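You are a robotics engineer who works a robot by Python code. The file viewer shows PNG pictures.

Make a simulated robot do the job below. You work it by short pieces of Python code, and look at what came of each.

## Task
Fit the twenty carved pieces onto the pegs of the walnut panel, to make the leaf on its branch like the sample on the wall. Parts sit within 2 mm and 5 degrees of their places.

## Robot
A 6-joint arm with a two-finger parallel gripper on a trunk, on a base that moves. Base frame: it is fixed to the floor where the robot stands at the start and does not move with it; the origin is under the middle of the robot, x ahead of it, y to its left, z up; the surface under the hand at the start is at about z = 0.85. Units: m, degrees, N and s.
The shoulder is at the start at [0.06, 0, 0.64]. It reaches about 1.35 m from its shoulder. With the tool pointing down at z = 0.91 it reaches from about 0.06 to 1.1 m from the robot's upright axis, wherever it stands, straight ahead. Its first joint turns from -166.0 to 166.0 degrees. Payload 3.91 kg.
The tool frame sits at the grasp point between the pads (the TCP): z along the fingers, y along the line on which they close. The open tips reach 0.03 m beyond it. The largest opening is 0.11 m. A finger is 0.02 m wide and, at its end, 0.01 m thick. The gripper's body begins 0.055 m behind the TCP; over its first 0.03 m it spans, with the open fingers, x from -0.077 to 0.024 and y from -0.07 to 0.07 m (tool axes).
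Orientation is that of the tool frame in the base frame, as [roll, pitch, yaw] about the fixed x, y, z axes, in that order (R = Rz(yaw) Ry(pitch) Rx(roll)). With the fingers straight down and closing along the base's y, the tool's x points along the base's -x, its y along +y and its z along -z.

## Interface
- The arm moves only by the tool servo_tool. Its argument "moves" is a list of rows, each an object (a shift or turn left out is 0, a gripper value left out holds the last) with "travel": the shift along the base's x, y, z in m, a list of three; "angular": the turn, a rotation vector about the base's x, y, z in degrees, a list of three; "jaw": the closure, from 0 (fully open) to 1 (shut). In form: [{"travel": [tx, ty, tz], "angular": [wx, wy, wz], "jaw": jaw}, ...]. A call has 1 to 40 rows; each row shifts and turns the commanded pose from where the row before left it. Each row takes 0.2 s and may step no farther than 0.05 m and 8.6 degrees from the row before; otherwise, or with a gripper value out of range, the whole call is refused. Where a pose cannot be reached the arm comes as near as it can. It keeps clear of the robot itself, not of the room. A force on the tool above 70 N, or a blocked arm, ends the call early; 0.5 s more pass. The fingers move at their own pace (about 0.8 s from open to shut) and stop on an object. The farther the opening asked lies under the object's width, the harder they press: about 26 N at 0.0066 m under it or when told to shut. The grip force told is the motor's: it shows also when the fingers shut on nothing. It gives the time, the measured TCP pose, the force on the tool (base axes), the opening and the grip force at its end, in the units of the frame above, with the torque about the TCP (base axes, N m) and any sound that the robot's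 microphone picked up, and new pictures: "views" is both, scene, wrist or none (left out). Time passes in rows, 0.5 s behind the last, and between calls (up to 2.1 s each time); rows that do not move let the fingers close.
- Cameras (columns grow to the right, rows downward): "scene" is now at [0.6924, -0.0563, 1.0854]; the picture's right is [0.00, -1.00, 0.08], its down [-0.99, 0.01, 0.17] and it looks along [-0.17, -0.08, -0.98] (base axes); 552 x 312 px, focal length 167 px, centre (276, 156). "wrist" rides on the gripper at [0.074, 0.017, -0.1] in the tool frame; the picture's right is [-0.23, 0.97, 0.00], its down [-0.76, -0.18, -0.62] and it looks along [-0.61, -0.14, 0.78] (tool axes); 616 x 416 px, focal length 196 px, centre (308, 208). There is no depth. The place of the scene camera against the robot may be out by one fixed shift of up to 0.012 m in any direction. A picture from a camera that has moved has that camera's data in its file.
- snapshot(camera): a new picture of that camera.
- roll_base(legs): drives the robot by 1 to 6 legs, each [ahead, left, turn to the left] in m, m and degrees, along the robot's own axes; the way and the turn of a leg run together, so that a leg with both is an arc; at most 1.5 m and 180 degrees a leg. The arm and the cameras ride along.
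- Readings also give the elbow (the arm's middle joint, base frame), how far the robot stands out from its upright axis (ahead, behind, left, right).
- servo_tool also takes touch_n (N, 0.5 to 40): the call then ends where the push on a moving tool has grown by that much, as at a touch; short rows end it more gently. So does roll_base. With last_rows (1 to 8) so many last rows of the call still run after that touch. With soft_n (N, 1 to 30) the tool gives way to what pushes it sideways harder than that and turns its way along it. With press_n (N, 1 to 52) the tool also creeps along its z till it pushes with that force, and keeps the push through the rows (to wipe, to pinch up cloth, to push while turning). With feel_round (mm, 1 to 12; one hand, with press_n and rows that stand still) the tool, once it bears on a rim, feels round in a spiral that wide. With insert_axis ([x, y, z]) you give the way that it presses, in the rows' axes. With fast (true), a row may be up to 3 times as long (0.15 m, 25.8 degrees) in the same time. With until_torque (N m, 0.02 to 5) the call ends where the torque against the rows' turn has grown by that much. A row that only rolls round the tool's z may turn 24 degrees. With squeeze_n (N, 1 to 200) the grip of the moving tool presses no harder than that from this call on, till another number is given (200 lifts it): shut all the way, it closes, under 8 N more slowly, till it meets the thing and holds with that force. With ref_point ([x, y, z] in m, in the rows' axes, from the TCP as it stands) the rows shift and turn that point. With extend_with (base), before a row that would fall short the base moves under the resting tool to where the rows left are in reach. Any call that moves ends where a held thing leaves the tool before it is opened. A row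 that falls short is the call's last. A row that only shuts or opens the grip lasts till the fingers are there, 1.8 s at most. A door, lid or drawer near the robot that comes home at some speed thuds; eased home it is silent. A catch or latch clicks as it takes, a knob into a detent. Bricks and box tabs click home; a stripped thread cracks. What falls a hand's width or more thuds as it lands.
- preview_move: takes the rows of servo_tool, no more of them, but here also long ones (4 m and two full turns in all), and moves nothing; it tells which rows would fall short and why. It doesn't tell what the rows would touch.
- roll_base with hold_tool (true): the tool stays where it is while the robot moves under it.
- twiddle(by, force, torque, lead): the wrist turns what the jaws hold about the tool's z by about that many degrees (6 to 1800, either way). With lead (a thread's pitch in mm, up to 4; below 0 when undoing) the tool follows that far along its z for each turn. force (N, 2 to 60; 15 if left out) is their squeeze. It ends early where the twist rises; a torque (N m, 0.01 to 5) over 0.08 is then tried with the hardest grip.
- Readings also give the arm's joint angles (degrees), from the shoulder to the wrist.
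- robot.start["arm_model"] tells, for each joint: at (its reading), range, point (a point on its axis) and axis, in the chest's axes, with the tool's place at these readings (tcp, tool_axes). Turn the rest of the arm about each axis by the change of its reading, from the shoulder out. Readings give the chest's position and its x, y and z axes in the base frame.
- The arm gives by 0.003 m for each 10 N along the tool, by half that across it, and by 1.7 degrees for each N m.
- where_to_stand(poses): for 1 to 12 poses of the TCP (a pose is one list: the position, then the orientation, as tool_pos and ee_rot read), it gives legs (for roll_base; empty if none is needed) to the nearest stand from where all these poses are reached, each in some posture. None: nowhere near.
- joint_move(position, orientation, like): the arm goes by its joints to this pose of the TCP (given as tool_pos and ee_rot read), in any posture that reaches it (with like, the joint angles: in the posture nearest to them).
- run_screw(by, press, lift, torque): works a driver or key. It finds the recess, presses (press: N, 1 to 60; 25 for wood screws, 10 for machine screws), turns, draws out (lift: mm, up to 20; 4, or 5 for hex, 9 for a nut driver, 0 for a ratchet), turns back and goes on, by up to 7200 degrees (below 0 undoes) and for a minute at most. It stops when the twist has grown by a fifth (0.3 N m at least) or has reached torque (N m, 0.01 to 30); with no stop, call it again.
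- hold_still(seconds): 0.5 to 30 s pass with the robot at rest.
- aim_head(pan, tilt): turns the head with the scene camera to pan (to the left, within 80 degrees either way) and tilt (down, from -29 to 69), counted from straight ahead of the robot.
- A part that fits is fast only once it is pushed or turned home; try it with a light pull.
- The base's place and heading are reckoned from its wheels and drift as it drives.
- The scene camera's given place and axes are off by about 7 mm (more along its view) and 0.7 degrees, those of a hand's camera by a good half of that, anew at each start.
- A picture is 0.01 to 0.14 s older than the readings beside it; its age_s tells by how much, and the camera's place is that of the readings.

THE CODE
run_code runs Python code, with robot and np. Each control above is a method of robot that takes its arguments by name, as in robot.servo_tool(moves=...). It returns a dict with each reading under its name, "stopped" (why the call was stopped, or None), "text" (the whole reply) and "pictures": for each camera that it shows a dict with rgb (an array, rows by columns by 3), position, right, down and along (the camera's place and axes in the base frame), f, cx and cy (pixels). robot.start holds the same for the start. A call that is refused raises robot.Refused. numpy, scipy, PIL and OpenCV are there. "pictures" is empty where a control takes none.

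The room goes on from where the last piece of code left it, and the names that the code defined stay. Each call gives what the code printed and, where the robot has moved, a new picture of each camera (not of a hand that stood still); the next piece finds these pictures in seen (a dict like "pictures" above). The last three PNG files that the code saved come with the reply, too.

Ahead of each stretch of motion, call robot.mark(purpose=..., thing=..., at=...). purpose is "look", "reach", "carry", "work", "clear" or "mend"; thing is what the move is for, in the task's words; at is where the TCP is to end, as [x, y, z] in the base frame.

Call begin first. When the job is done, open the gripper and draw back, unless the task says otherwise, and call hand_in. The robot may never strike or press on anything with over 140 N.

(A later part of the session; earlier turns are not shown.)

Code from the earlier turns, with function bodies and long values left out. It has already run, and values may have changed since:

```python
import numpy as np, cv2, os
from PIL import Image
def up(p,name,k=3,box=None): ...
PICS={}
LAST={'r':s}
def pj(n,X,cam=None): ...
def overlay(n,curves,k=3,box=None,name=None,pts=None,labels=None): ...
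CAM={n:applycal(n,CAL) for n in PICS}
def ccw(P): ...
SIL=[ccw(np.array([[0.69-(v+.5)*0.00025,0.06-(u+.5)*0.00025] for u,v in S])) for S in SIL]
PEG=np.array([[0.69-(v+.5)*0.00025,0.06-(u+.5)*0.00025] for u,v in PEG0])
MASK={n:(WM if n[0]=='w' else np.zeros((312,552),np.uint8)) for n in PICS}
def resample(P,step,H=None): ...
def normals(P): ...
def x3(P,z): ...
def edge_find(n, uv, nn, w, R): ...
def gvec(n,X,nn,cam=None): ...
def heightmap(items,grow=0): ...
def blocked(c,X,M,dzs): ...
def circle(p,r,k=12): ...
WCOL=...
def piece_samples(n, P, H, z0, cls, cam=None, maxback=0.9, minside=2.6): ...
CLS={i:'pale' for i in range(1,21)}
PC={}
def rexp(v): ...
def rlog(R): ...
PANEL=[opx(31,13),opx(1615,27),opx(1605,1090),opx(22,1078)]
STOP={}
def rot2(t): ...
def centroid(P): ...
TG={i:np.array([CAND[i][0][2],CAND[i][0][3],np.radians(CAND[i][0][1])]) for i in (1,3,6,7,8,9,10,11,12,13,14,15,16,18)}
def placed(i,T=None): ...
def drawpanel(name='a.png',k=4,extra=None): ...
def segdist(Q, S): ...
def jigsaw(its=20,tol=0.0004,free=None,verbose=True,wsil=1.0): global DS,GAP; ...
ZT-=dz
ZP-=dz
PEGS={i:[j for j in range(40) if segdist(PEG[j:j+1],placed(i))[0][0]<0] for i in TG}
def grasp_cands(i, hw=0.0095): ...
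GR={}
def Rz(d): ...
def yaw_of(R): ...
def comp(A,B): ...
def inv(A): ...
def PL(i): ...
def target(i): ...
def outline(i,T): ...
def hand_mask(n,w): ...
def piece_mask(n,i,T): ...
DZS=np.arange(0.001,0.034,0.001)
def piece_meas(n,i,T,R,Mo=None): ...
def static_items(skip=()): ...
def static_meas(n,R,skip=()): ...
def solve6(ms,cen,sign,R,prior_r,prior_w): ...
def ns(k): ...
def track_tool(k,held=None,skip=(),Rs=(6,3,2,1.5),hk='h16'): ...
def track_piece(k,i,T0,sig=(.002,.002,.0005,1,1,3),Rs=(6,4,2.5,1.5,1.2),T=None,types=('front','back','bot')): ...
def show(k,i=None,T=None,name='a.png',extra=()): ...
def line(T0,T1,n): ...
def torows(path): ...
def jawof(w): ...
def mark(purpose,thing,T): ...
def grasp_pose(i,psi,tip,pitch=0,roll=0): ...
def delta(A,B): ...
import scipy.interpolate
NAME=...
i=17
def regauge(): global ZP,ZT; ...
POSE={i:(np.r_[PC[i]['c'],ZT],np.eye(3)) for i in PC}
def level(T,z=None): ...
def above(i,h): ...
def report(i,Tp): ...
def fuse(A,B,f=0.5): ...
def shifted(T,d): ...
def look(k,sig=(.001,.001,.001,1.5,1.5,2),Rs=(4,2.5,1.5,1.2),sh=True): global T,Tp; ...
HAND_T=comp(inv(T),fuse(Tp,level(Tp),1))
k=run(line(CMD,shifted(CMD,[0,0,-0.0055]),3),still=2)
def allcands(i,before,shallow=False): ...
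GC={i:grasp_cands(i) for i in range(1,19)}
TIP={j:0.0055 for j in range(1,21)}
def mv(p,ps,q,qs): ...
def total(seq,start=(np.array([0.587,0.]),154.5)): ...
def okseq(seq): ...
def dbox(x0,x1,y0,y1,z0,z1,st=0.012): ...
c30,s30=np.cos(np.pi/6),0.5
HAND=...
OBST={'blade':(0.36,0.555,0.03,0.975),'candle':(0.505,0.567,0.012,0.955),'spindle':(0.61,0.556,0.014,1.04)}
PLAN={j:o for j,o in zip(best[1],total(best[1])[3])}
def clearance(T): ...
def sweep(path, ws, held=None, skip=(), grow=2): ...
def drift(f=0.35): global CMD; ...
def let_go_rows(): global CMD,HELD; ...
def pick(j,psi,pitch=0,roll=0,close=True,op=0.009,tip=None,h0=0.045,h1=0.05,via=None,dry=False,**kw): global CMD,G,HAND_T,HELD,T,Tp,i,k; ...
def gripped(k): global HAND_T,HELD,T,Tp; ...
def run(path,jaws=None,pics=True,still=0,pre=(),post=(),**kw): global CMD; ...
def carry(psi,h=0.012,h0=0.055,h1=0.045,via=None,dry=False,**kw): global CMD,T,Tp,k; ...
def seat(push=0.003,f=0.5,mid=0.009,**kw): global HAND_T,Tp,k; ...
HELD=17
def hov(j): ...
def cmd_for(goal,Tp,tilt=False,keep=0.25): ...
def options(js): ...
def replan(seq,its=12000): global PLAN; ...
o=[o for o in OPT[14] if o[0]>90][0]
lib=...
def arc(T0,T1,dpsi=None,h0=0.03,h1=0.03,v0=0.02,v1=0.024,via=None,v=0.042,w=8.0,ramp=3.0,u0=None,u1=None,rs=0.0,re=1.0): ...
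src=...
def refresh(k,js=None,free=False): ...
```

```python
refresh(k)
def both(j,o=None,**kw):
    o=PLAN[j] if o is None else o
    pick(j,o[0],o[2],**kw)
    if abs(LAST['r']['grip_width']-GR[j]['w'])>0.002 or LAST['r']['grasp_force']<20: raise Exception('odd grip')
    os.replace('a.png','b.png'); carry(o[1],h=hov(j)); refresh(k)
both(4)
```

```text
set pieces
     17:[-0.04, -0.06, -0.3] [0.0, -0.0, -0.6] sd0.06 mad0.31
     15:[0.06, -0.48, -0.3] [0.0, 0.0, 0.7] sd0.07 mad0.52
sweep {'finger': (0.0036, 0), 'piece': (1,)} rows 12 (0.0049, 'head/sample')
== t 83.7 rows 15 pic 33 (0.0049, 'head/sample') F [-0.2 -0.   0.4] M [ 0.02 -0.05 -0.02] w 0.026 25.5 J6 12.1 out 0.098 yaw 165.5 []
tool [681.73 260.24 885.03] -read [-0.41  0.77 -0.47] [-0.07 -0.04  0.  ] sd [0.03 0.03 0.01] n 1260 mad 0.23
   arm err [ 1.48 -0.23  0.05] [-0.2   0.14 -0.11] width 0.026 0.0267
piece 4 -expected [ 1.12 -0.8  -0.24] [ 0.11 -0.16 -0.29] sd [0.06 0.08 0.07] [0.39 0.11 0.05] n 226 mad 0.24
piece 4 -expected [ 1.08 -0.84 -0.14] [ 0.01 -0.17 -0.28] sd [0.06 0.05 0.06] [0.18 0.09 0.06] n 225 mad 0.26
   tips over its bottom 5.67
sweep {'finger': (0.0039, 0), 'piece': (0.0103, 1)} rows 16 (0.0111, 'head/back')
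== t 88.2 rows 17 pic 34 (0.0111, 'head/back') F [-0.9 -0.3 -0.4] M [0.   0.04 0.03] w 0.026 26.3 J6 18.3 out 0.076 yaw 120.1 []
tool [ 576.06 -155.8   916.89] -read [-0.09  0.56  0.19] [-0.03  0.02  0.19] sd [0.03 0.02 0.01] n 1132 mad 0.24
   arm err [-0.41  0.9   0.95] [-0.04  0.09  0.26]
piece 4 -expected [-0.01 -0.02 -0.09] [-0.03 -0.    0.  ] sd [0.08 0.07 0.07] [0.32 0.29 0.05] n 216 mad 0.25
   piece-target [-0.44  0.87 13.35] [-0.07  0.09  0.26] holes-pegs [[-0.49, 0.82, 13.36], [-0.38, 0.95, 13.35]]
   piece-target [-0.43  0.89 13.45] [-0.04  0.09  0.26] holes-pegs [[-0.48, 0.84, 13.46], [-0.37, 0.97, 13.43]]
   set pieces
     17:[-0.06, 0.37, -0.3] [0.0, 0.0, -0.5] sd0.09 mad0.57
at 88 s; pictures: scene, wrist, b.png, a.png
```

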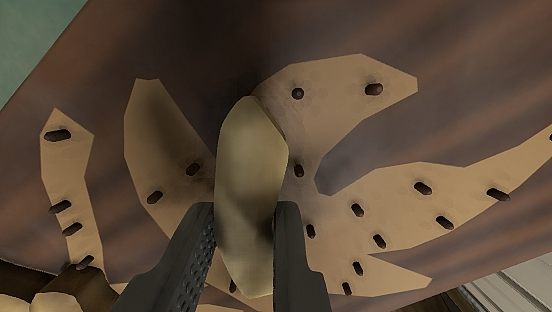

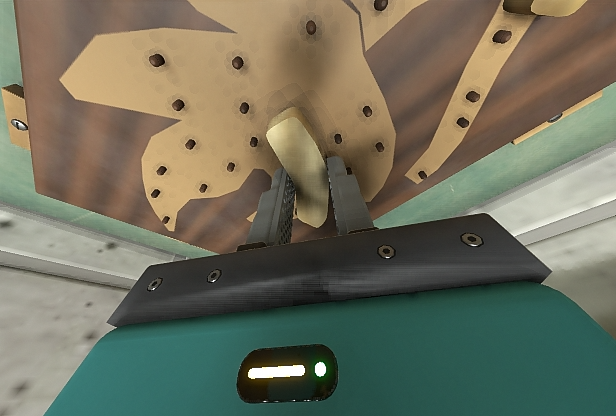

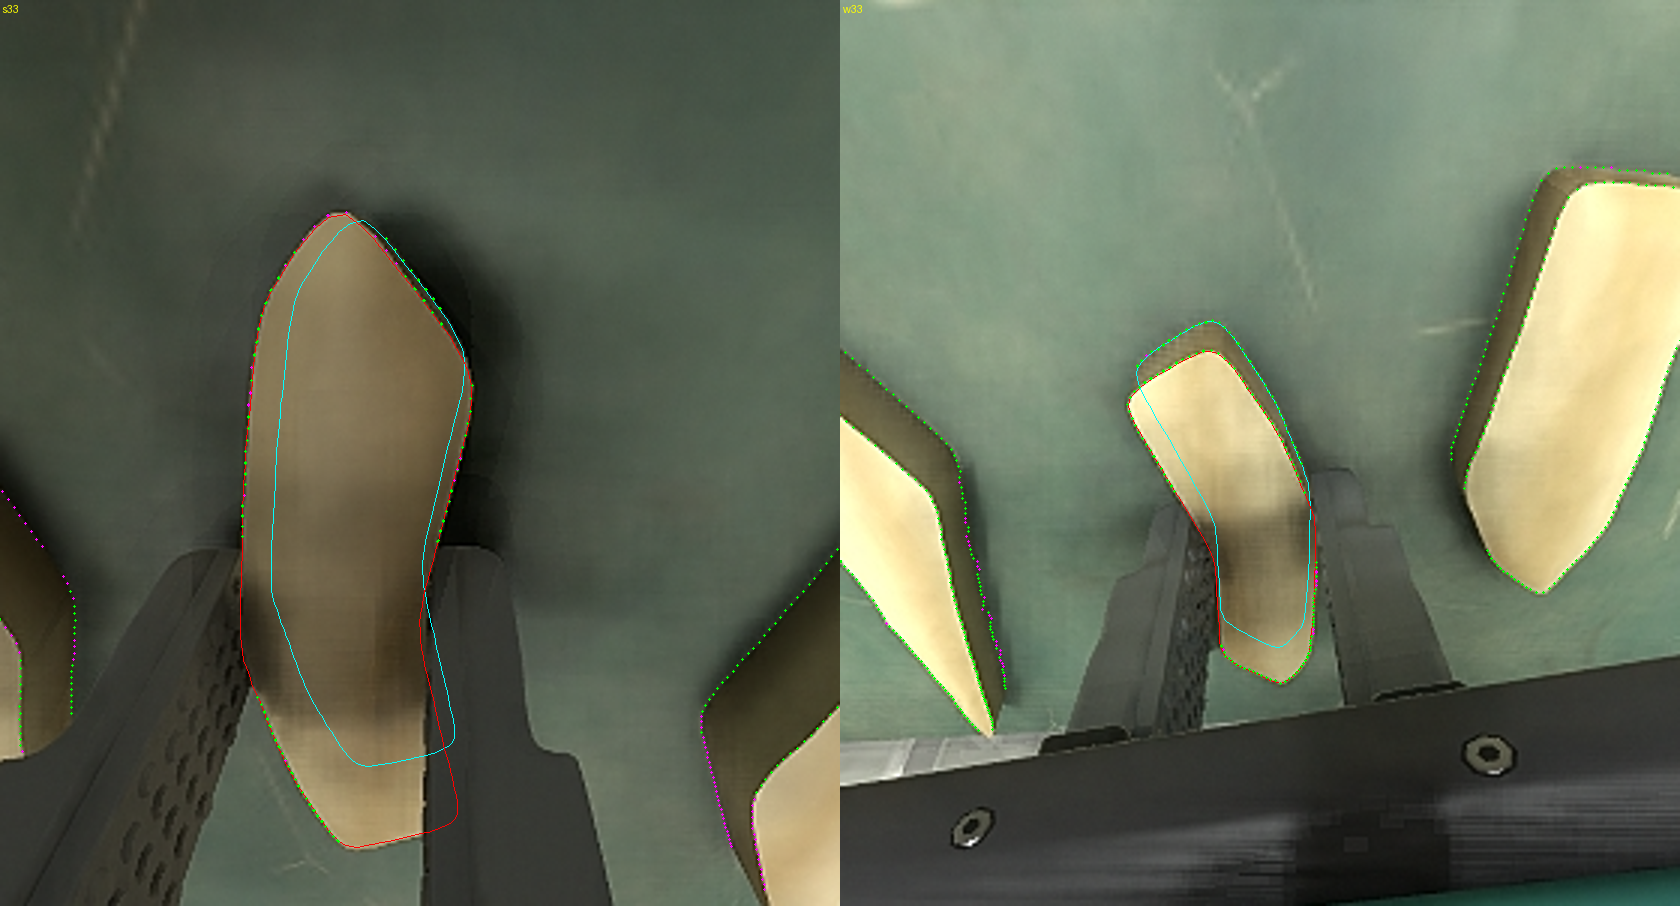

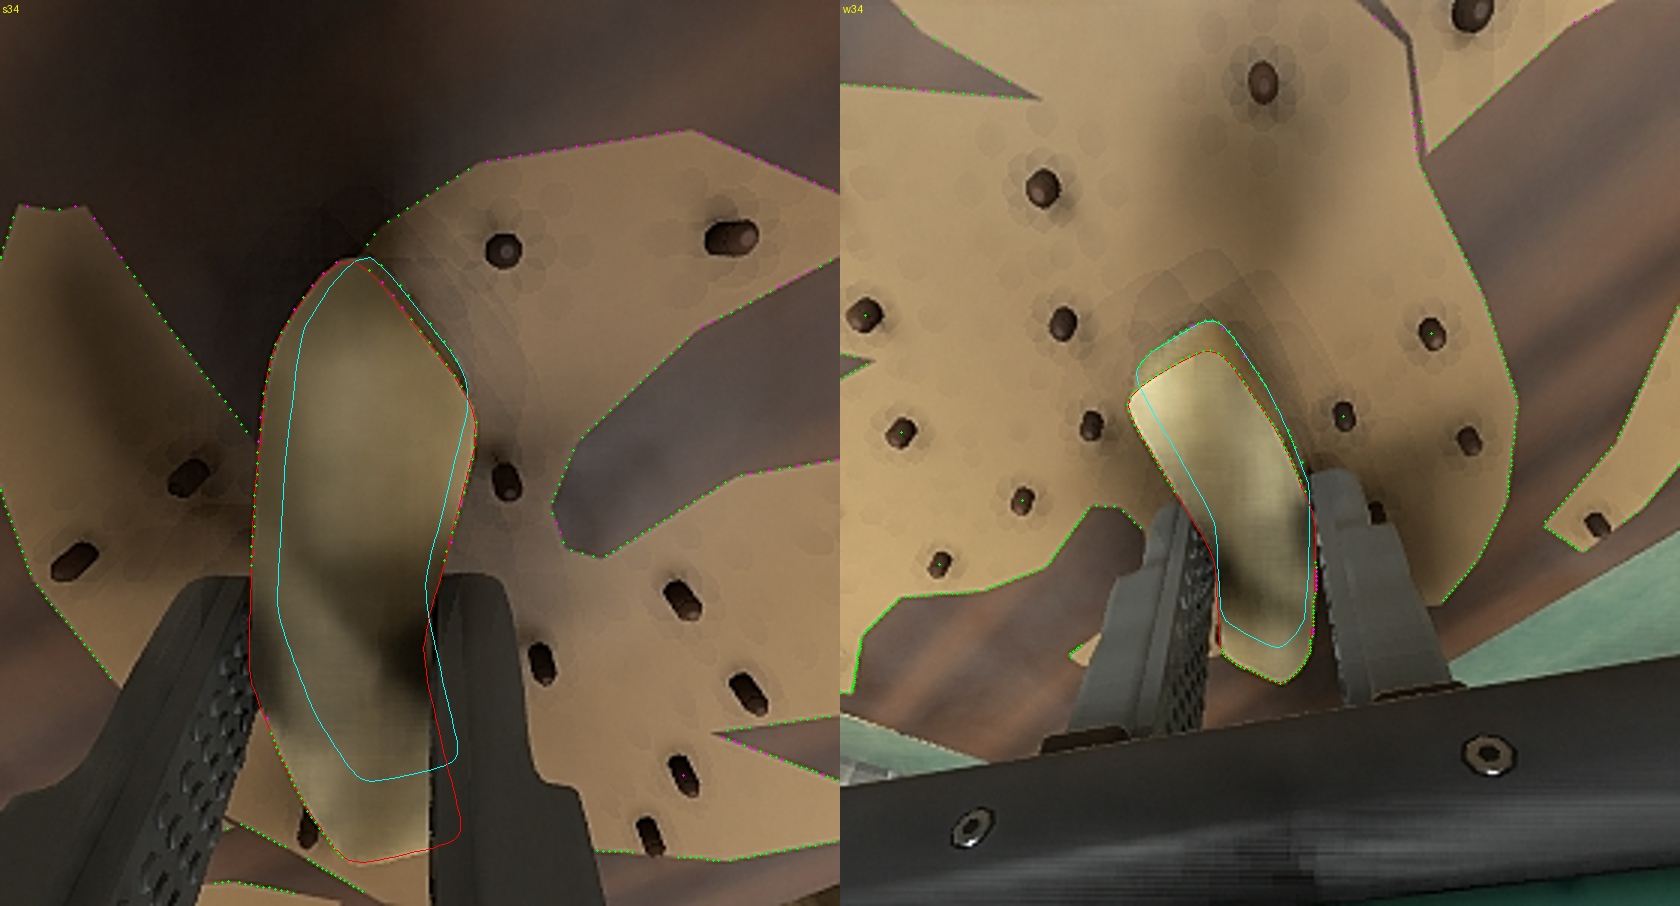

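```python
seat()
```

```text
sweep (0.0047, 1)
== t 90.2 rows 9 pic 35 (0.0322, 'head/low') F [-1.1 -2.   7.3] M [-0.04 -0.01 -0.07] w 0.026 26.4 J6 18.5 out 0.075 yaw 120.1 []
tool [ 576.63 -156.41  903.1 ] -read [-0.7   0.61  0.  ] [ 0.05 -0.02  0.13] sd [0.02 0.02 0.01] n 974 mad 0.26
   arm err [0.03 0.39 3.06] [-0.07 -0.04  0.23]
piece 4 -expected [ 0.06 -0.05 -0.03] [-0.06 -0.17 -0.04] sd [0.08 0.06 0.07] [0.28 0.27 0.05] n 225 mad 0.23
   piece-target [ 0.22  0.17 -0.41] [-0.18 -0.14  0.15] holes-pegs [[0.19, 0.14, -0.47], [0.25, 0.22, -0.33]]
   piece-target [ 0.16  0.22 -0.38] [-0.12  0.03  0.19] holes-pegs [[0.12, 0.18, -0.4], [0.2, 0.28, -0.36]]
at 90 s; pictures: scene, wrist, a.png
```

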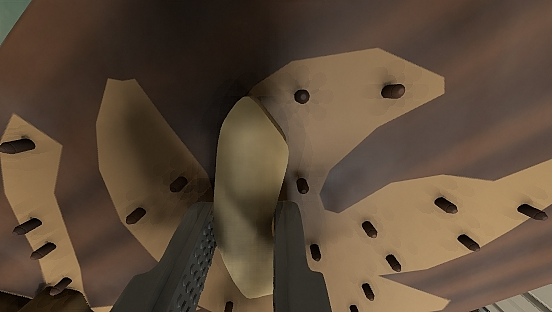

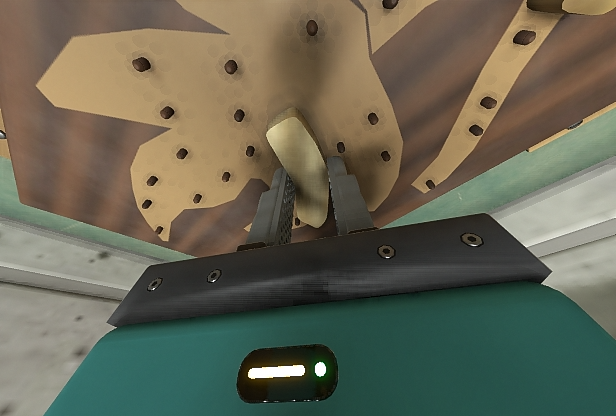

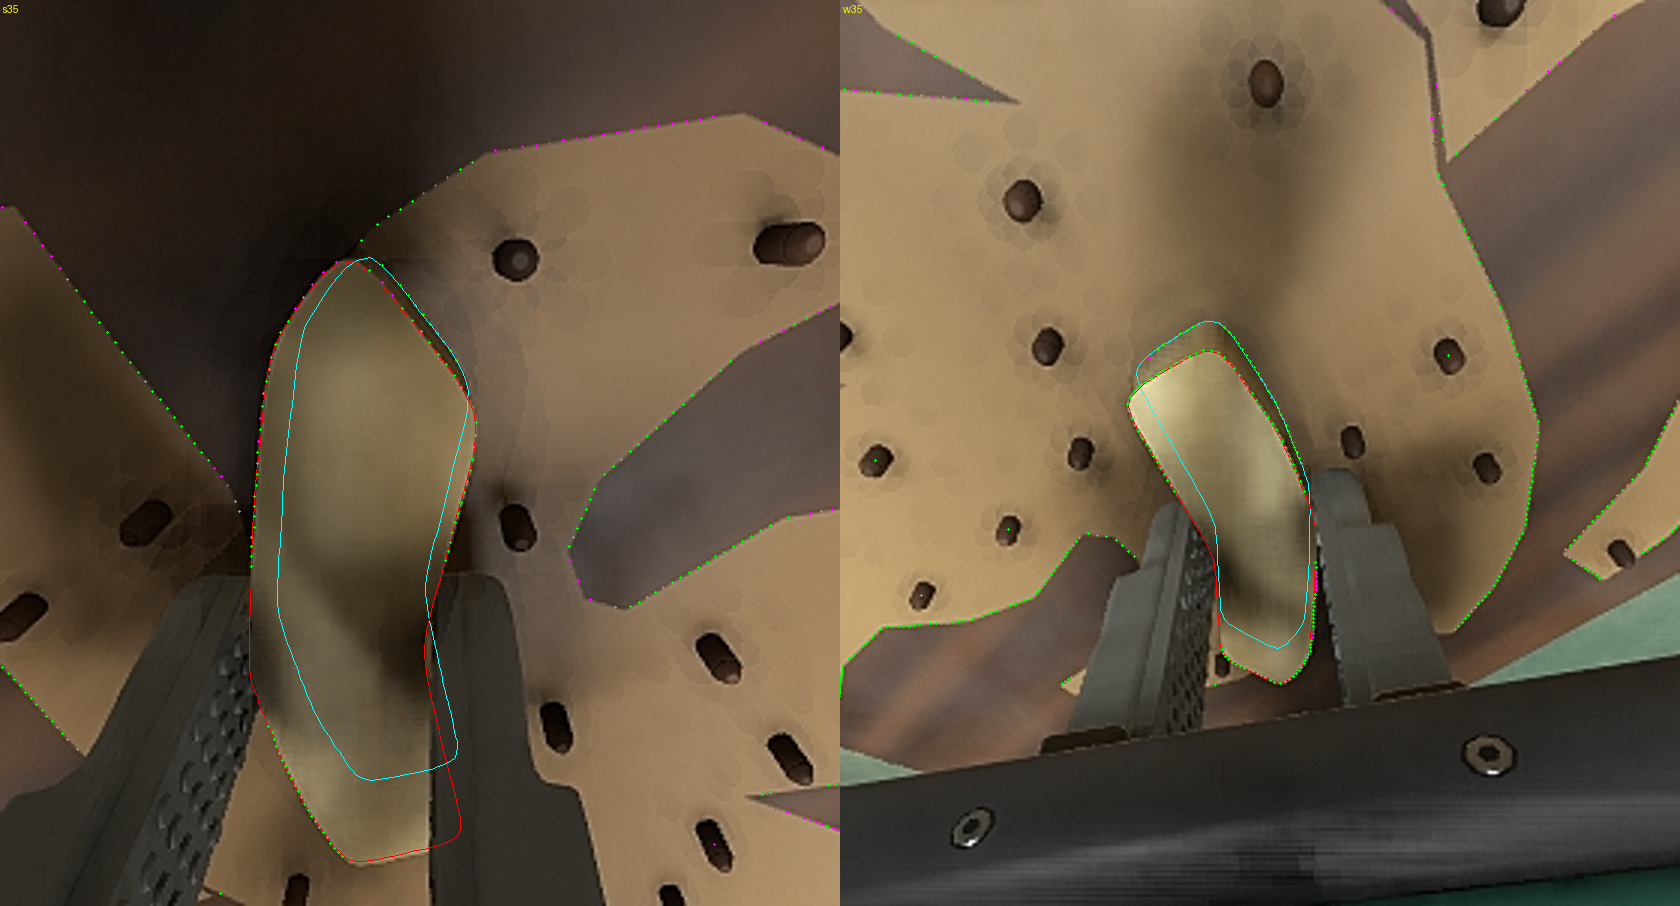

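```python
def crops(j,names,name='a.png',size=420,half=None,Tj=None):
    ims=[]; Tj=POSE[j] if Tj is None else Tj
    B=x3(PL(j),0)@Tj[1].T+Tj[0]; U=x3(PL(j),PC[j]['H'])@Tj[1].T+Tj[0]
    for n in names:
        uv=pj(n,np.vstack([B,U])); c=(uv.min(0)+uv.max(0))/2; h=int((uv.max(0)-uv.min(0)).max()/2+7); c=c.astype(int)
        ims.append(np.array(overlay(n,[(B,'cyan',True),(U,'red',True)],k=size/(2*h),box=(c[0]-h,c[1]-h,c[0]+h,c[1]+h)).resize((size,size))))
    while len(ims)%4: ims.append(ims[0]*0)
    Image.fromarray(np.vstack([np.hstack(ims[q:q+4]) for q in range(0,len(ims),4)])).save(name)
crops(20,['s8','w8','s7','s1','s2','s3','w15','w6'],'a.png'); crops(19,['s8','s7','s1','s2','s3','w15','w8','w34'],'b.png')
```

```text
at 90 s; pictures: a.png, b.png
```

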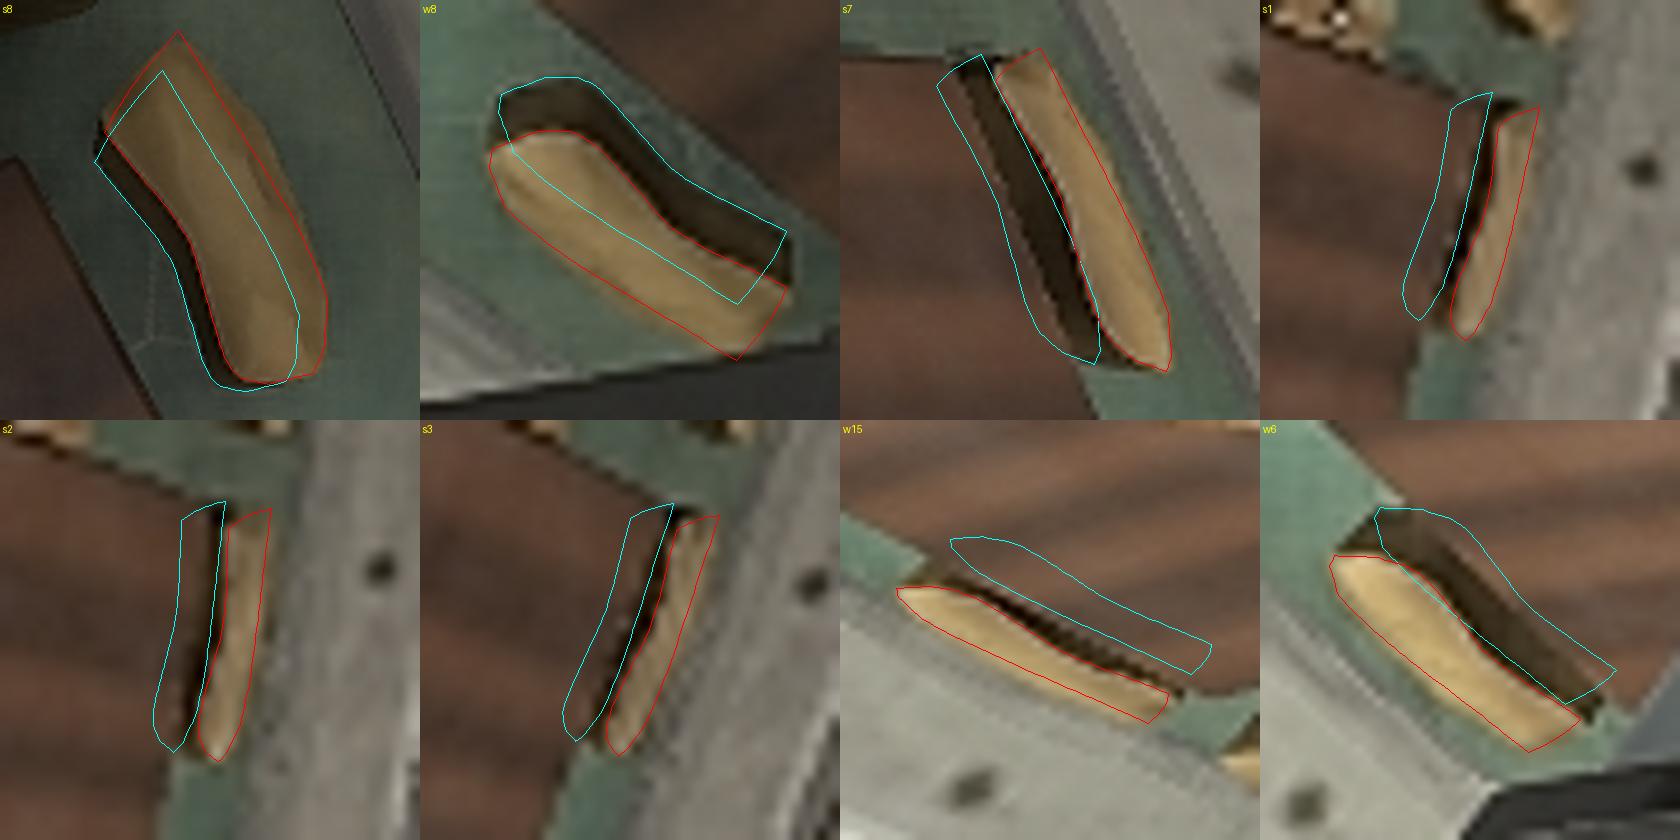

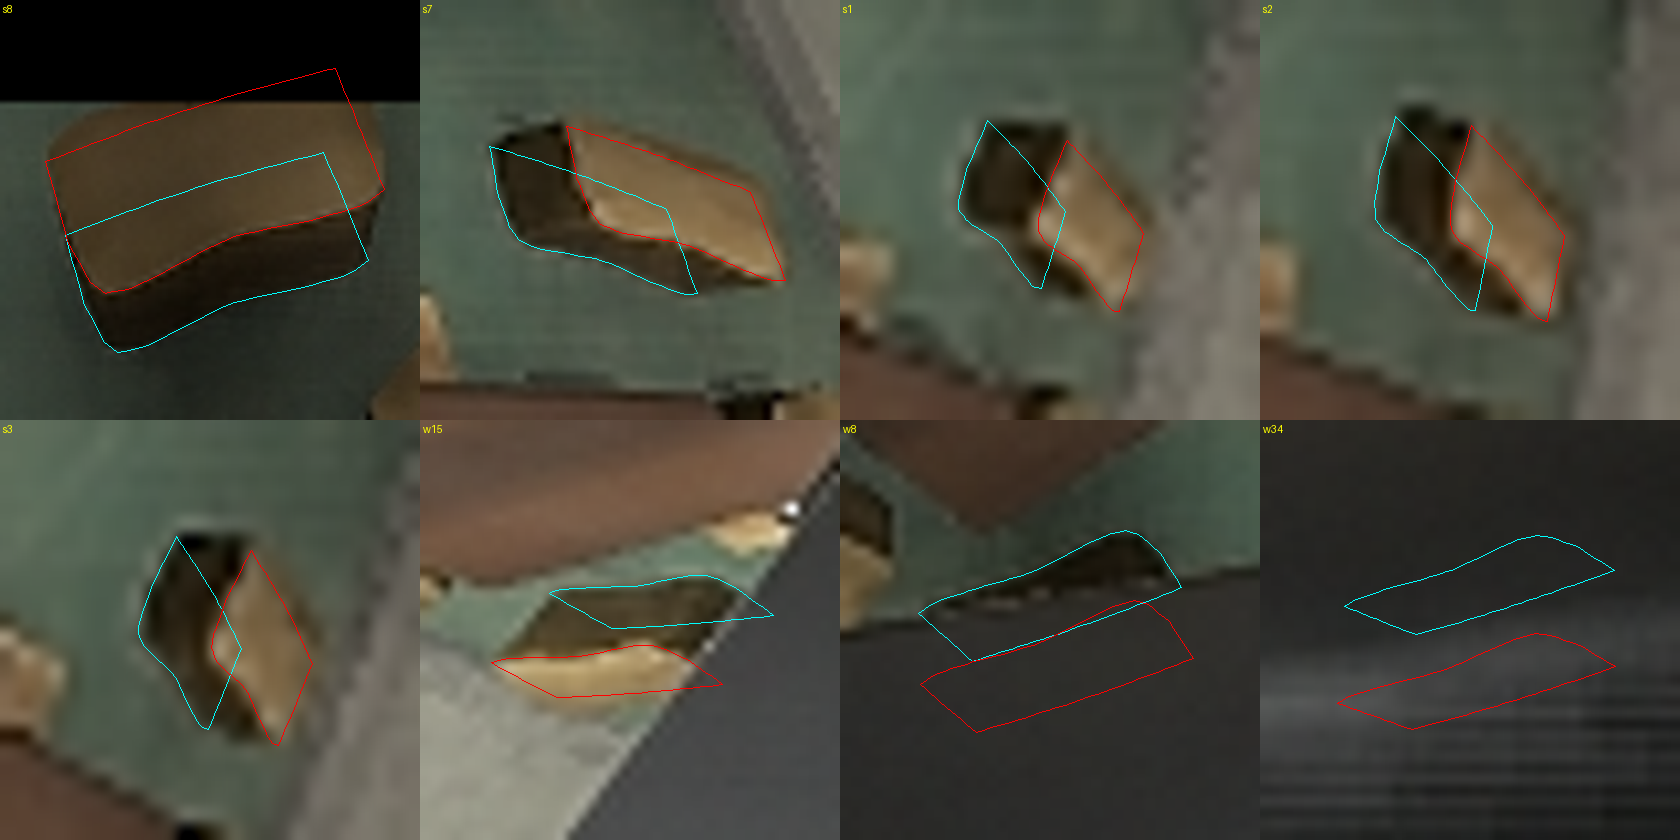

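```python
r_=0.0001; A0,B0=0.57,-0.13
def rast(P): 
    m_=np.zeros((1200,1500),np.uint8); cv2.fillPoly(m_,[np.round(np.stack([(P[:,1]-B0)/r_,(P[:,0]-A0)/r_],1)*16).astype(np.int32)],1,shift=4); return m_
edt=scipy.ndimage.distance_transform_edt
base=(edt(rast(SIL[0]))*r_>0.00082)&(edt(1-rast(placed(17)))*r_>0.00135)
AA,BB=np.meshgrid(A0+np.arange(1200)*r_,B0+np.arange(1500)*r_,indexing='ij')
def template(j,cut=0.,ang=-46,rad=0.0033):
    d=np.array([np.cos(np.radians(ang)),np.sin(np.radians(ang))]); mid=(PEG[4]+PEG[5])/2
    s_=(AA-mid[0])*d[0]+(BB-mid[1])*d[1]-cut
    m_=base&((s_>0.00067) if j==20 else (s_<-0.00067)); core=edt(m_)*r_>rad; lab,_=scipy.ndimage.label(core); q=PEG[5 if j==20 else 4]
    core=lab==lab[int((q[0]-A0)/r_),int((q[1]-B0)/r_)]; m_=(edt(~core)*r_<=rad).astype(np.uint8)
    c=max(cv2.findContours(m_,cv2.RETR_EXTERNAL,cv2.CHAIN_APPROX_NONE)[0],key=len)[:,0]
    return resample(ccw(scipy.ndimage.gaussian_filter1d(np.stack([A0+c[:,1]*r_,B0+c[:,0]*r_],1),3,axis=0,mode='wrap')),0.0015)
def set_template(j,P,th_deg,cen,H):
    c=centroid(P); TG[j]=np.r_[c,np.radians(th_deg)]; PC[j]={'P':(P-c)@rot2(np.radians(th_deg))+cen,'H':np.full(len(P),H),'c':np.array(cen)}; POSE[j]=(np.r_[cen,ZT],np.eye(3))
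def dim_meas(n,j,Tj,R,thr=5):
    c,Rc=CAM[n]; cl=(Tj[1].T@(c-Tj[0]),Tj[1].T@Rc); out=[]; Mo=heightmap(list(static_items((j,)).values()),1)
    for ty,idx,X,uv,nn,sc in piece_samples(n,PL(j),PC[j]['H'],0.,CLS[j],cam=cl,maxback=1.4):
        Xw=X@Tj[1].T+Tj[0]; g=gvec(n,Xw,nn); ok=~blocked(c,Xw,Mo,DZS)&(np.linalg.norm(g,axis=1)>350)
        if ty=='bot': o_=np.array([0.55,0.,0]); ok&=~blocked(cl[0]+o_,X+o_,heightmap([(PL(j)+o_[:2],PC[j]['H'].min())],-1),DZS[:18])
        if not ok.any(): continue
        o,st,ci,co=edge_find(n,uv[ok],nn[ok],np.tile(WCOL[CLS[j]][ty],(ok.sum(),1)),R); good=st>thr
        if ty=='back': good&=(co[:,1]>co[:,0])
        out.append((n,ty,idx[ok],Xw[ok],g[ok],-o,good*np.sqrt(np.minimum(1,sc[ok]*0.001))/(0.35 if ty=='bot' else 0.2),uv[ok]+o[:,None]*nn[ok]))
    return out
def fit_flat(j,names,Rs=(8,6,4,3,2,1.5)):
    for R in Rs:
        ms=[m for n in names for m in dim_meas(n,j,POSE[j],R if n=='s8' else min(R,3))]; X=POSE[j]
        x,sd,cnt,mad=solve6(ms,X[0],1,R,np.zeros(6),1/np.r_[.003,.003,1e-6,1e-6,1e-6,.1]); POSE[j]=(X[0]+x[:3],rexp(x[3:])@X[1])
    print(j,(POSE[j][0]*1000).round(2),yaw_of(POSE[j][1]).round(2),cnt,mad)
OLD={j:dict(PC[j]) for j in(19,20)}
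set_template(20,template(20),121,(0.658,-0.3755),0.014); set_template(19,template(19),235,(0.7215,-0.3585),0.016)
NB=['s8','w8','s7','s1','s2','s3','w15','w6']
fit_flat(20,NB); fit_flat(19,NB)
crops(20,NB[:4],'a.png'); crops(19,['s8','s7','s1','w15'],'b.png'); drawpanel('c.png',k=3)
```

```text
20 [ 657.55 -374.25  849.85] -1.98 414 0.3071681997193961
19 [ 719.67 -359.05  849.85] 0.32 279 0.2391327574404097
at 90 s; pictures: a.png, b.png, c.png
```

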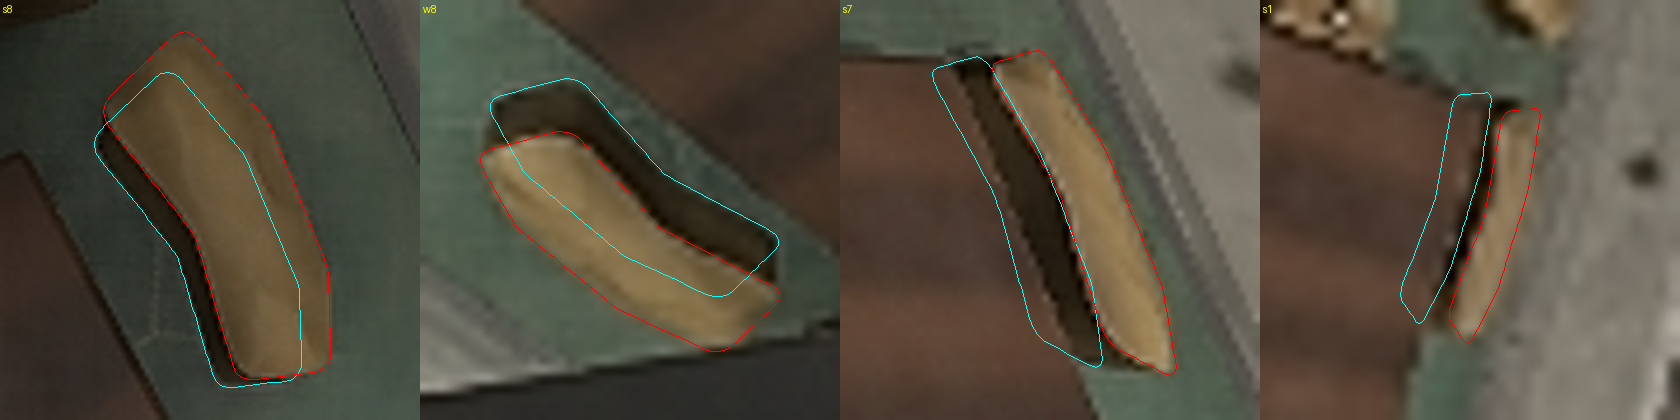

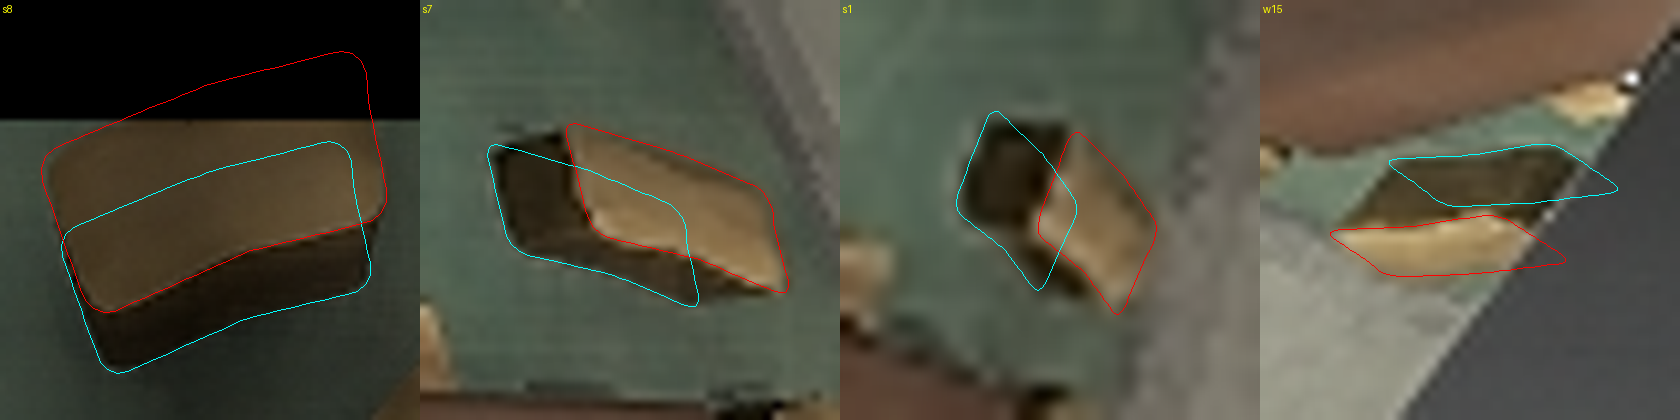

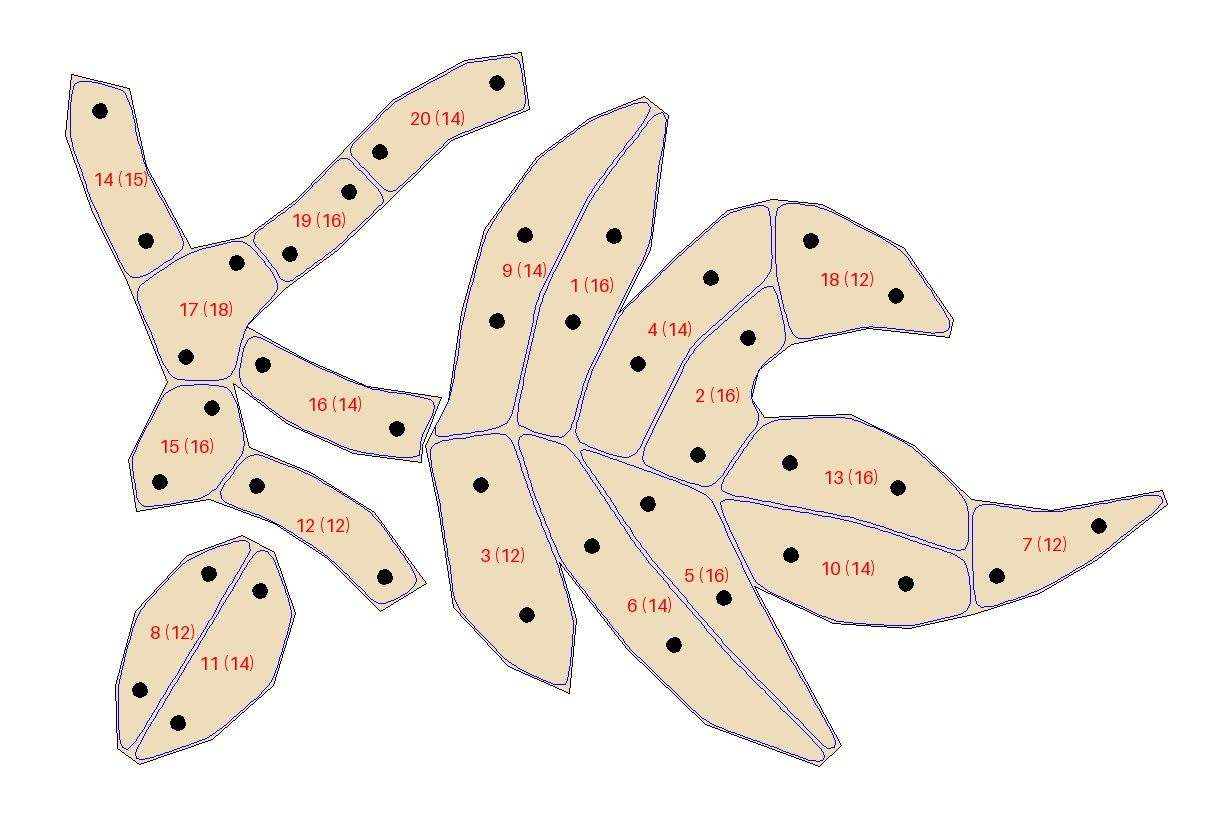

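```python
pc0=np.array(PANEL[3]); ep=(np.array(PANEL[0])-pc0); ep/=np.linalg.norm(ep); eq=np.array([ep[1],-ep[0]])
print(PANEL,ep,eq)
SC=np.array([0.7688,0.0711,0.9852])
def to_wall(P,h):
    u=(P-pc0)@eq; v=(P-pc0)@ep
    return SC+u[:,None]*np.r_[eq,0]+v[:,None]*np.array([0,0,1.])-np.asarray(h)[...,None]*np.r_[ep,0]
cv=[(to_wall(np.array(PANEL),np.zeros(4)),'cyan',True)]+[(to_wall(placed(j),PC[j]['H']),'red',True) for j in TG]
a_=overlay('s3',cv,k=4,box=(320,0,552,110)); b_=overlay('s2',cv,k=3.5,box=(250,0,515,110)); c_=overlay('s7',cv,k=1.7,box=(0,0,552,180))
W=max(a_.width,b_.width,c_.width); im=Image.new('RGB',(W,a_.height+b_.height+c_.height)); im.paste(a_,(0,0)); im.paste(b_,(0,a_.height)); im.paste(c_,(0,a_.height+b_.height)); im.save('a.png')
```

```text
[[0.6866249999999999, 0.052125], [0.683125, -0.343875], [0.41737499999999994, -0.341375], [0.42037499999999994, 0.054375]] [ 0.99996429 -0.0084504 ] [-0.0084504  -0.99996429]
at 90 s; pictures: a.png
```

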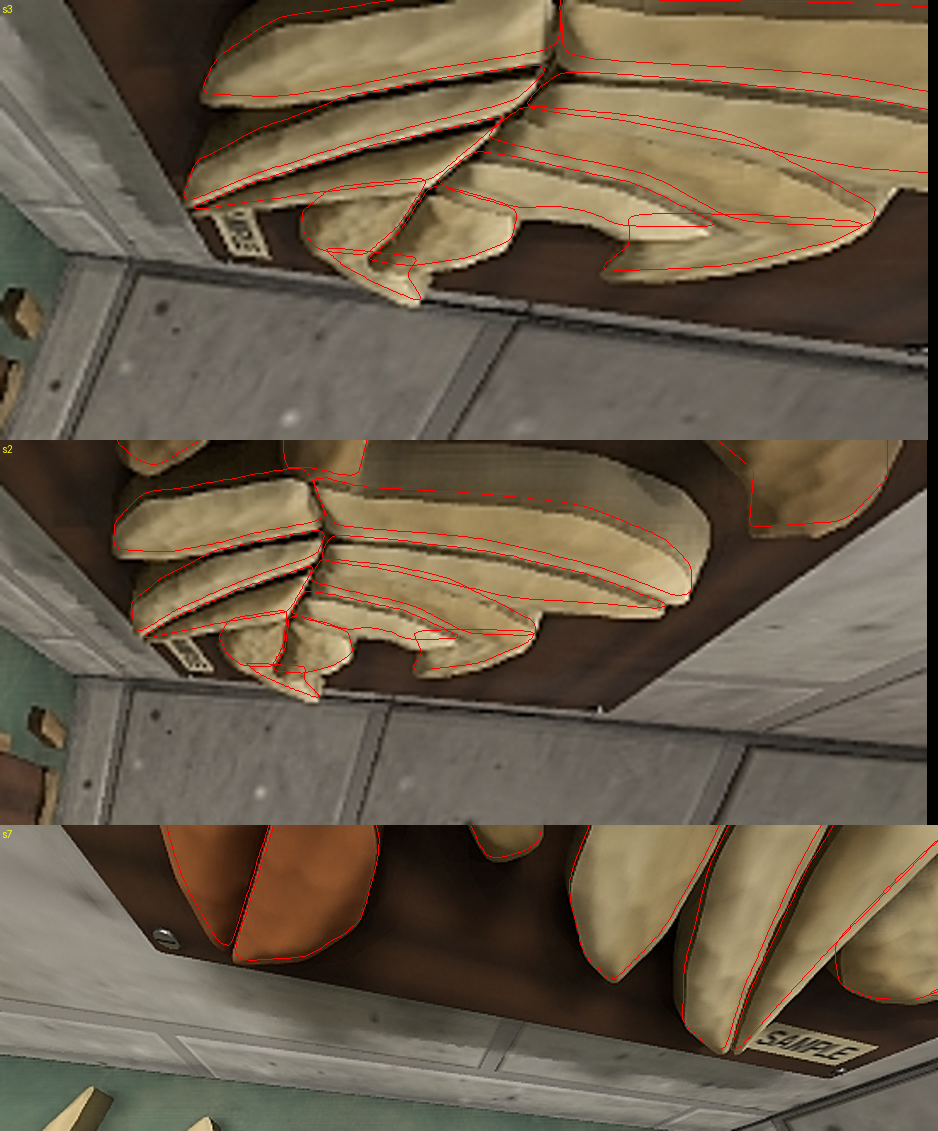

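```python
def refine_shape(j,obs,Rs=(2.5,2,1.5,1.5),pw=0.0008,meas=None):
    P0=PC[j]['P'].copy()
    for R in Rs:
        P=PC[j]['P']; N=len(P); t,nr=normals(P); A=[];b=[]
        for n,Tj in obs:
            for m in (meas or dim_meas)(n,j,Tj,R):
                _,ty,idx,X,g,r,w,_=m; w=w/np.sqrt(1+(r/(0.3*R))**2); M=np.zeros((len(idx),N)); M[np.arange(len(idx)),idx]=((g@Tj[1])[:,:2]*nr[idx]).sum(1); A.append(M*w[:,None]); b.append(r*w)
        d0=((P-P0)*nr).sum(1); D=np.eye(N)-np.roll(np.eye(N),1,1); D2=D.T@D
        A+=[np.eye(N)/pw/3,D/0.0003,D2/0.00015]; b+=[d0/pw/3,D@d0/0.0003,D2@d0/0.00015]
        dn=-np.linalg.lstsq(np.vstack(A),np.concatenate(b),rcond=None)[0]; PC[j]['P']=P+nr*dn[:,None]
    d=((PC[j]['P']-P0)*nr).sum(1)*1000; print('shape',j,'moved %.2f..%.2f'%(d.min(),d.max()))
for j in(19,20): refine_shape(j,[(n,POSE[j]) for n in (['s8','w8','s7','w6'] if j==20 else ['s8','s7'])])
PW_={19:0.7,20:0.7}; TG0={j:TG[j].copy() for j in TG}; jigsaw(10,0.0004,verbose=False)
for j in (19,20): print(j,((TG[j]-TG0[j])*[1e3,1e3,57.3]).round(2),(-segdist(PEG[PEGS[j]],placed(j))[0]*1000).round(2))
print(max(np.abs((TG[j]-TG0[j])*[1e3,1e3,57.3]).max() for j in range(1,19)))
# sample as a cloud of surface points
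pts=[]
for j in TG:
    P=placed(j); g_=np.stack(np.meshgrid(np.arange(P[:,0].min(),P[:,0].max(),.003),np.arange(P[:,1].min(),P[:,1].max(),.003)),-1).reshape(-1,2); d=-segdist(g_,P)[0]; g_=g_[d>0]; d=d[d>0]
    pts.append(to_wall(g_,PC[j]['H'].mean()+np.minimum(0.0045,d*0.6))); pts+=[to_wall(P[::2],np.full(len(P[::2]),h*PC[j]['H'].mean())) for h in(0.3,0.65,1)]
u_,v_=np.meshgrid(np.linspace(0,.396,100),np.linspace(0,.267,68)); pts.append(to_wall(pc0+u_.reshape(-1,1)*eq+v_.reshape(-1,1)*ep,np.zeros(u_.size)))
for h in(-.006,-.012,-.018): R_=resample(np.array(PANEL),.004); pts.append(to_wall(R_,np.full(len(R_),h)))
SPT=np.vstack(pts)
BOXES={'body':[(-.024,.024,-.056,.056,-.085,-.055),(-.035,.035,-.056,.056,-.15,-.085)],'cam':[(.03,.096,-.012,.042,-.13,-.08)]}
HAND['body']=np.vstack([dbox(*b_) for b_ in BOXES['body']]); HAND['wrist']=np.vstack([x3(circle(np.zeros(2),.06,24),z) for z in(-.16,-.2,-.24,-.28)])
def boxd(Q,b_): return np.linalg.norm(np.maximum(np.maximum(np.array(b_[::2])-Q,Q-np.array(b_[1::2])),0),axis=1)
def clearance(T):
    best=(1,'')
    for k_,X in HAND.items():
        W=X@T[1].T+T[0]; a,b,z=W.T
        d={'back':0.7865+0.008*b-a,'side':b+0.4235,'low':z-np.where((b<0.06)&(b>-0.345)&(a<0.69),0.890,0.871)}
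        for nm,(oa,ob,orad,oz) in OBST.items(): d[nm]=np.maximum(np.hypot(np.maximum(abs(a-oa)-orad,0),np.maximum(ob-b,0)),z-oz)
        for nm,v in d.items():
            if v.min()<best[0]: best=(round(float(v.min()),4),k_+'/'+nm)
    if T[0][0]>0.5 and T[0][1]<0.25:
        Q=(SPT-T[0])@T[1]; Q=Q[(abs(Q[:,:2])<0.15).all(1)]
        if len(Q):
            hq=np.stack([(Q[:,0]+.086)*s30+(Q[:,2]+.13)*c30,Q[:,1],-(Q[:,0]+.086)*c30+(Q[:,2]+.13)*s30],1)
            d={'body':min(boxd(Q,b_).min() for b_ in BOXES['body']),'cam':boxd(Q,BOXES['cam'][0]).min(),'head':np.maximum(boxd(hq,(0,.113,-.034,.034,-.03,.038)),-0.109-Q[:,0]).min(),'wrist':np.hypot(np.maximum(np.hypot(Q[:,0],Q[:,1])-.06,0),np.maximum(np.maximum(Q[:,2]+.15,-.28-Q[:,2]),0)).min()}
            for nm,v in d.items():
                if v<best[0]: best=(round(float(v),4),nm+'/sample')
    return best
for j in(19,20):
    GC[j]=grasp_cands(j)
    for g in GC[j]: g['sc']=min(g['marg'],0.006)*1000-0.35*g['wedge']-0.12*np.linalg.norm(g['c'])*1000-0.05*g['w']*1000
    for g in sorted(GC[j],key=lambda g:-g['sc'])[:4]: print(j,{q:np.round(v*(1 if q in('ang','wedge','sc') else 1e3),1) for q,v in g.items()})
    GR[j]=max(GC[j],key=lambda g:g['sc'])
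    res_=[]
    for flip in(-180,0):
        for yo in((0,) if j==20 else (0,8,16)):
            for pitch in range(-24,25,3):
                for roll in sorted(range(-18,19,2),key=abs):
                    ps=GR[j]['ang']+flip; G_=grasp_pose(j,ps+yo,0.007,pitch,roll); c1=min(clearance(shifted(G_,[0,0,d])) for d in(0,0.02))
                    if c1[0]>0.005:
                        Hh=comp(target(j),comp(inv(POSE[j]),grasp_pose(j,ps,0.007,pitch,0))); c2=min(clearance(shifted(Hh,[0,0,d])) for d in(0,0.03)); res_.append((abs(roll)+0.35*yo+0.1*abs(pitch),ps,yo,pitch,roll,c1,c2)); break
    for x in sorted(res_)[:14]: print('  ',x[1:])
```

```text
shape 19 moved -0.79..0.20
shape 20 moved -0.86..0.28
19 [-0.17  0.02 -0.3 ] [7.1 7.4]
20 [-0.06  0.12  0.08] [7.79 8.06]
0.05919846366778216
19 {'ang': np.float64(76.5), 's': np.float64(0.0), 'y': np.float64(-0.0), 'w': np.float64(20.6), 'marg': np.float64(6.1), 'wedge': np.float64(0.0), 'pegx': array([-14.5,  14. ]), 'c': array([ 0., -0.]), 'sc': np.float64(5.0)}
19 {'ang': np.float64(77.0), 's': np.float64(0.0), 'y': np.float64(0.0), 'w': np.float64(20.6), 'marg': np.float64(6.5), 'wedge': np.float64(0.0), 'pegx': array([-14.5,  14. ]), 'c': array([-0.,  0.]), 'sc': np.float64(5.0)}
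19 {'ang': np.float64(76.0), 's': np.float64(-1.0), 'y': np.float64(-0.1), 'w': np.float64(20.6), 'marg': np.float64(6.1), 'wedge': np.float64(0.0), 'pegx': array([-13.4,  15. ]), 'c': array([-0.2, -1. ]), 'sc': np.float64(4.9)}
19 {'ang': np.float64(77.5), 's': np.float64(1.0), 'y': np.float64(0.0), 'w': np.float64(20.6), 'marg': np.float64(6.4), 'wedge': np.float64(0.0), 'pegx': array([-15.5,  13. ]), 'c': array([0.2, 1. ]), 'sc': np.float64(4.9)}
   (np.float64(-103.5), 8, 21, -12, (0.0068, 'wrist/sample'), (0.0, 'wrist/sample'))
   (np.float64(-103.5), 8, 24, -12, (0.0057, 'wrist/sample'), (0.0, 'wrist/sample'))
   (np.float64(-103.5), 16, 24, -10, (0.0098, 'head/side'), (0.0, 'wrist/sample'))
   (np.float64(-103.5), 0, 21, -16, (0.0074, 'body/sample'), (0.0, 'wrist/sample'))
   (np.float64(-103.5), 0, 24, -16, (0.007, 'body/sample'), (0.0, 'wrist/sample'))
20 {'ang': np.float64(179.0), 's': np.float64(1.0), 'y': np.float64(1.1), 'w': np.float64(21.5), 'marg': np.float64(7.4), 'wedge': np.float64(0.0), 'pegx': array([-23.5,  21.9]), 'c': array([-1. , -1.1]), 'sc': np.float64(4.7)}
20 {'ang': np.float64(179.5), 's': np.float64(1.0), 'y': np.float64(1.2), 'w': np.float64(21.5), 'marg': np.float64(6.4), 'wedge': np.float64(0.0), 'pegx': array([-23.5,  21.9]), 'c': array([-1. , -1.2]), 'sc': np.float64(4.7)}
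20 {'ang': np.float64(178.5), 's': np.float64(2.0), 'y': np.float64(1.1), 'w': np.float64(21.4), 'marg': np.float64(7.4), 'wedge': np.float64(0.0), 'pegx': array([-24.5,  20.9]), 'c': array([-2. , -1.1]), 'sc': np.float64(4.7)}
20 {'ang': np.float64(178.0), 's': np.float64(2.0), 'y': np.float64(1.2), 'w': np.float64(21.4), 'marg': np.float64(7.6), 'wedge': np.float64(0.0), 'pegx': array([-24.5,  20.9]), 'c': array([-2. , -1.1]), 'sc': np.float64(4.7)}
   (np.float64(-1.0), 0, 21, 8, (0.0052, 'body/side'), (0.0, 'wrist/sample'))
   (np.float64(179.0), 0, 3, -10, (0.0063, 'body/side'), (0.0115, 'head/sample'))
   (np.float64(-1.0), 0, 24, 8, (0.0054, 'body/side'), (0.0, 'body/sample'))
   (np.float64(-1.0), 0, 6, 10, (0.0071, 'body/side'), (0.0188, 'wrist/sample'))
   (np.float64(179.0), 0, 6, -10, (0.0061, 'body/side'), (0.0145, 'head/sample'))
   (np.float64(-1.0), 0, 9, 10, (0.0074, 'body/side'), (0.0103, 'wrist/sample'))
   (np.float64(-1.0), 0, 12, 10, (0.0076, 'body/side'), (0.0036, 'wrist/sample'))
   (np.float64(-1.0), 0, 15, 10, (0.0079, 'body/side'), (0.0, 'wrist/sample'))
   (np.float64(-1.0), 0, 18, 10, (0.0081, 'body/side'), (0.0, 'wrist/sample'))
at 90 s; pictures: none, as the robot has not moved
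```

```python
UNSURE=set(); TIP[20]=0.008
for j in(19,20): NAME[j]={19:'short branch piece',20:'branch end piece'}[j]
GR[20]=dict(GR[20]); path=pick(20,-1.0,6,10,tip=0.008+0.02,op=0.012,dry=True,re=0.75,v1=0.008,h1=0.02)
print([clearance(X) for X in path])
```

```text
sweep {'finger': (0.0045, 0), 'piece': (1,)} rows 11 (0.0071, 'body/side')
every row is in reach
[(0.0356, 'head/low'), (0.0462, 'head/low'), (0.0685, 'head/low'), (0.0612, 'head/sample'), (0.0361, 'head/sample'), (0.024, 'head/sample'), (0.0188, 'head/sample'), (0.0141, 'head/sample'), (0.0156, 'head/sample'), (0.0083, 'body/side'), (0.0071, 'body/side'), (0.0071, 'body/side')]
at 90 s; pictures: scene, wrist
```

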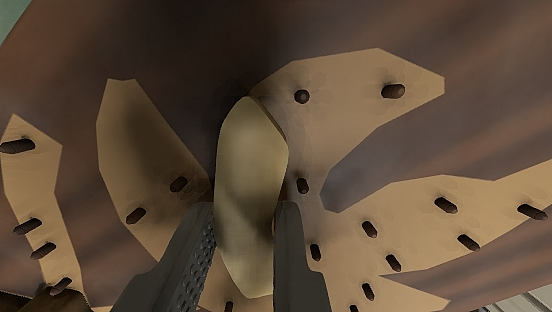

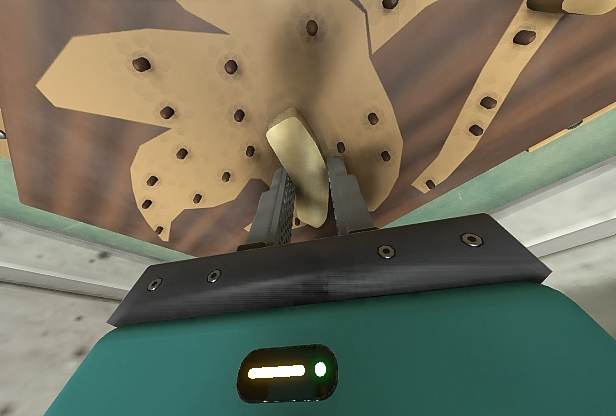

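```python
pick(20,-1.0,6,11,tip=0.008+0.02,op=0.012,close=False,re=0.7,v1=0.008,h1=0.02,v=0.032)
up(PICS['s'+k],'b.png',3)
```

```text
sweep {'finger': (0.0045, 0), 'piece': (1,)} rows 13 (0.0087, 'body/side')
== t 93.9 rows 14 pic 36 (0.0087, 'body/side') F [-0.4 -0.4  0.1] M [-0.   -0.01  0.02] w 0.0329 0.0 J6 -25.2 out 0.108 yaw 152.6 []
tool [ 652.65 -368.27  907.72] -read [-2.15  0.68  1.12] [0.   0.04 0.06] sd [0.06 0.07 0.09] n 292 mad 0.79
   arm err [-1.07  1.19  0.58] [0.   0.04 0.04]
at 94 s; pictures: scene, wrist, a.png, b.png
```

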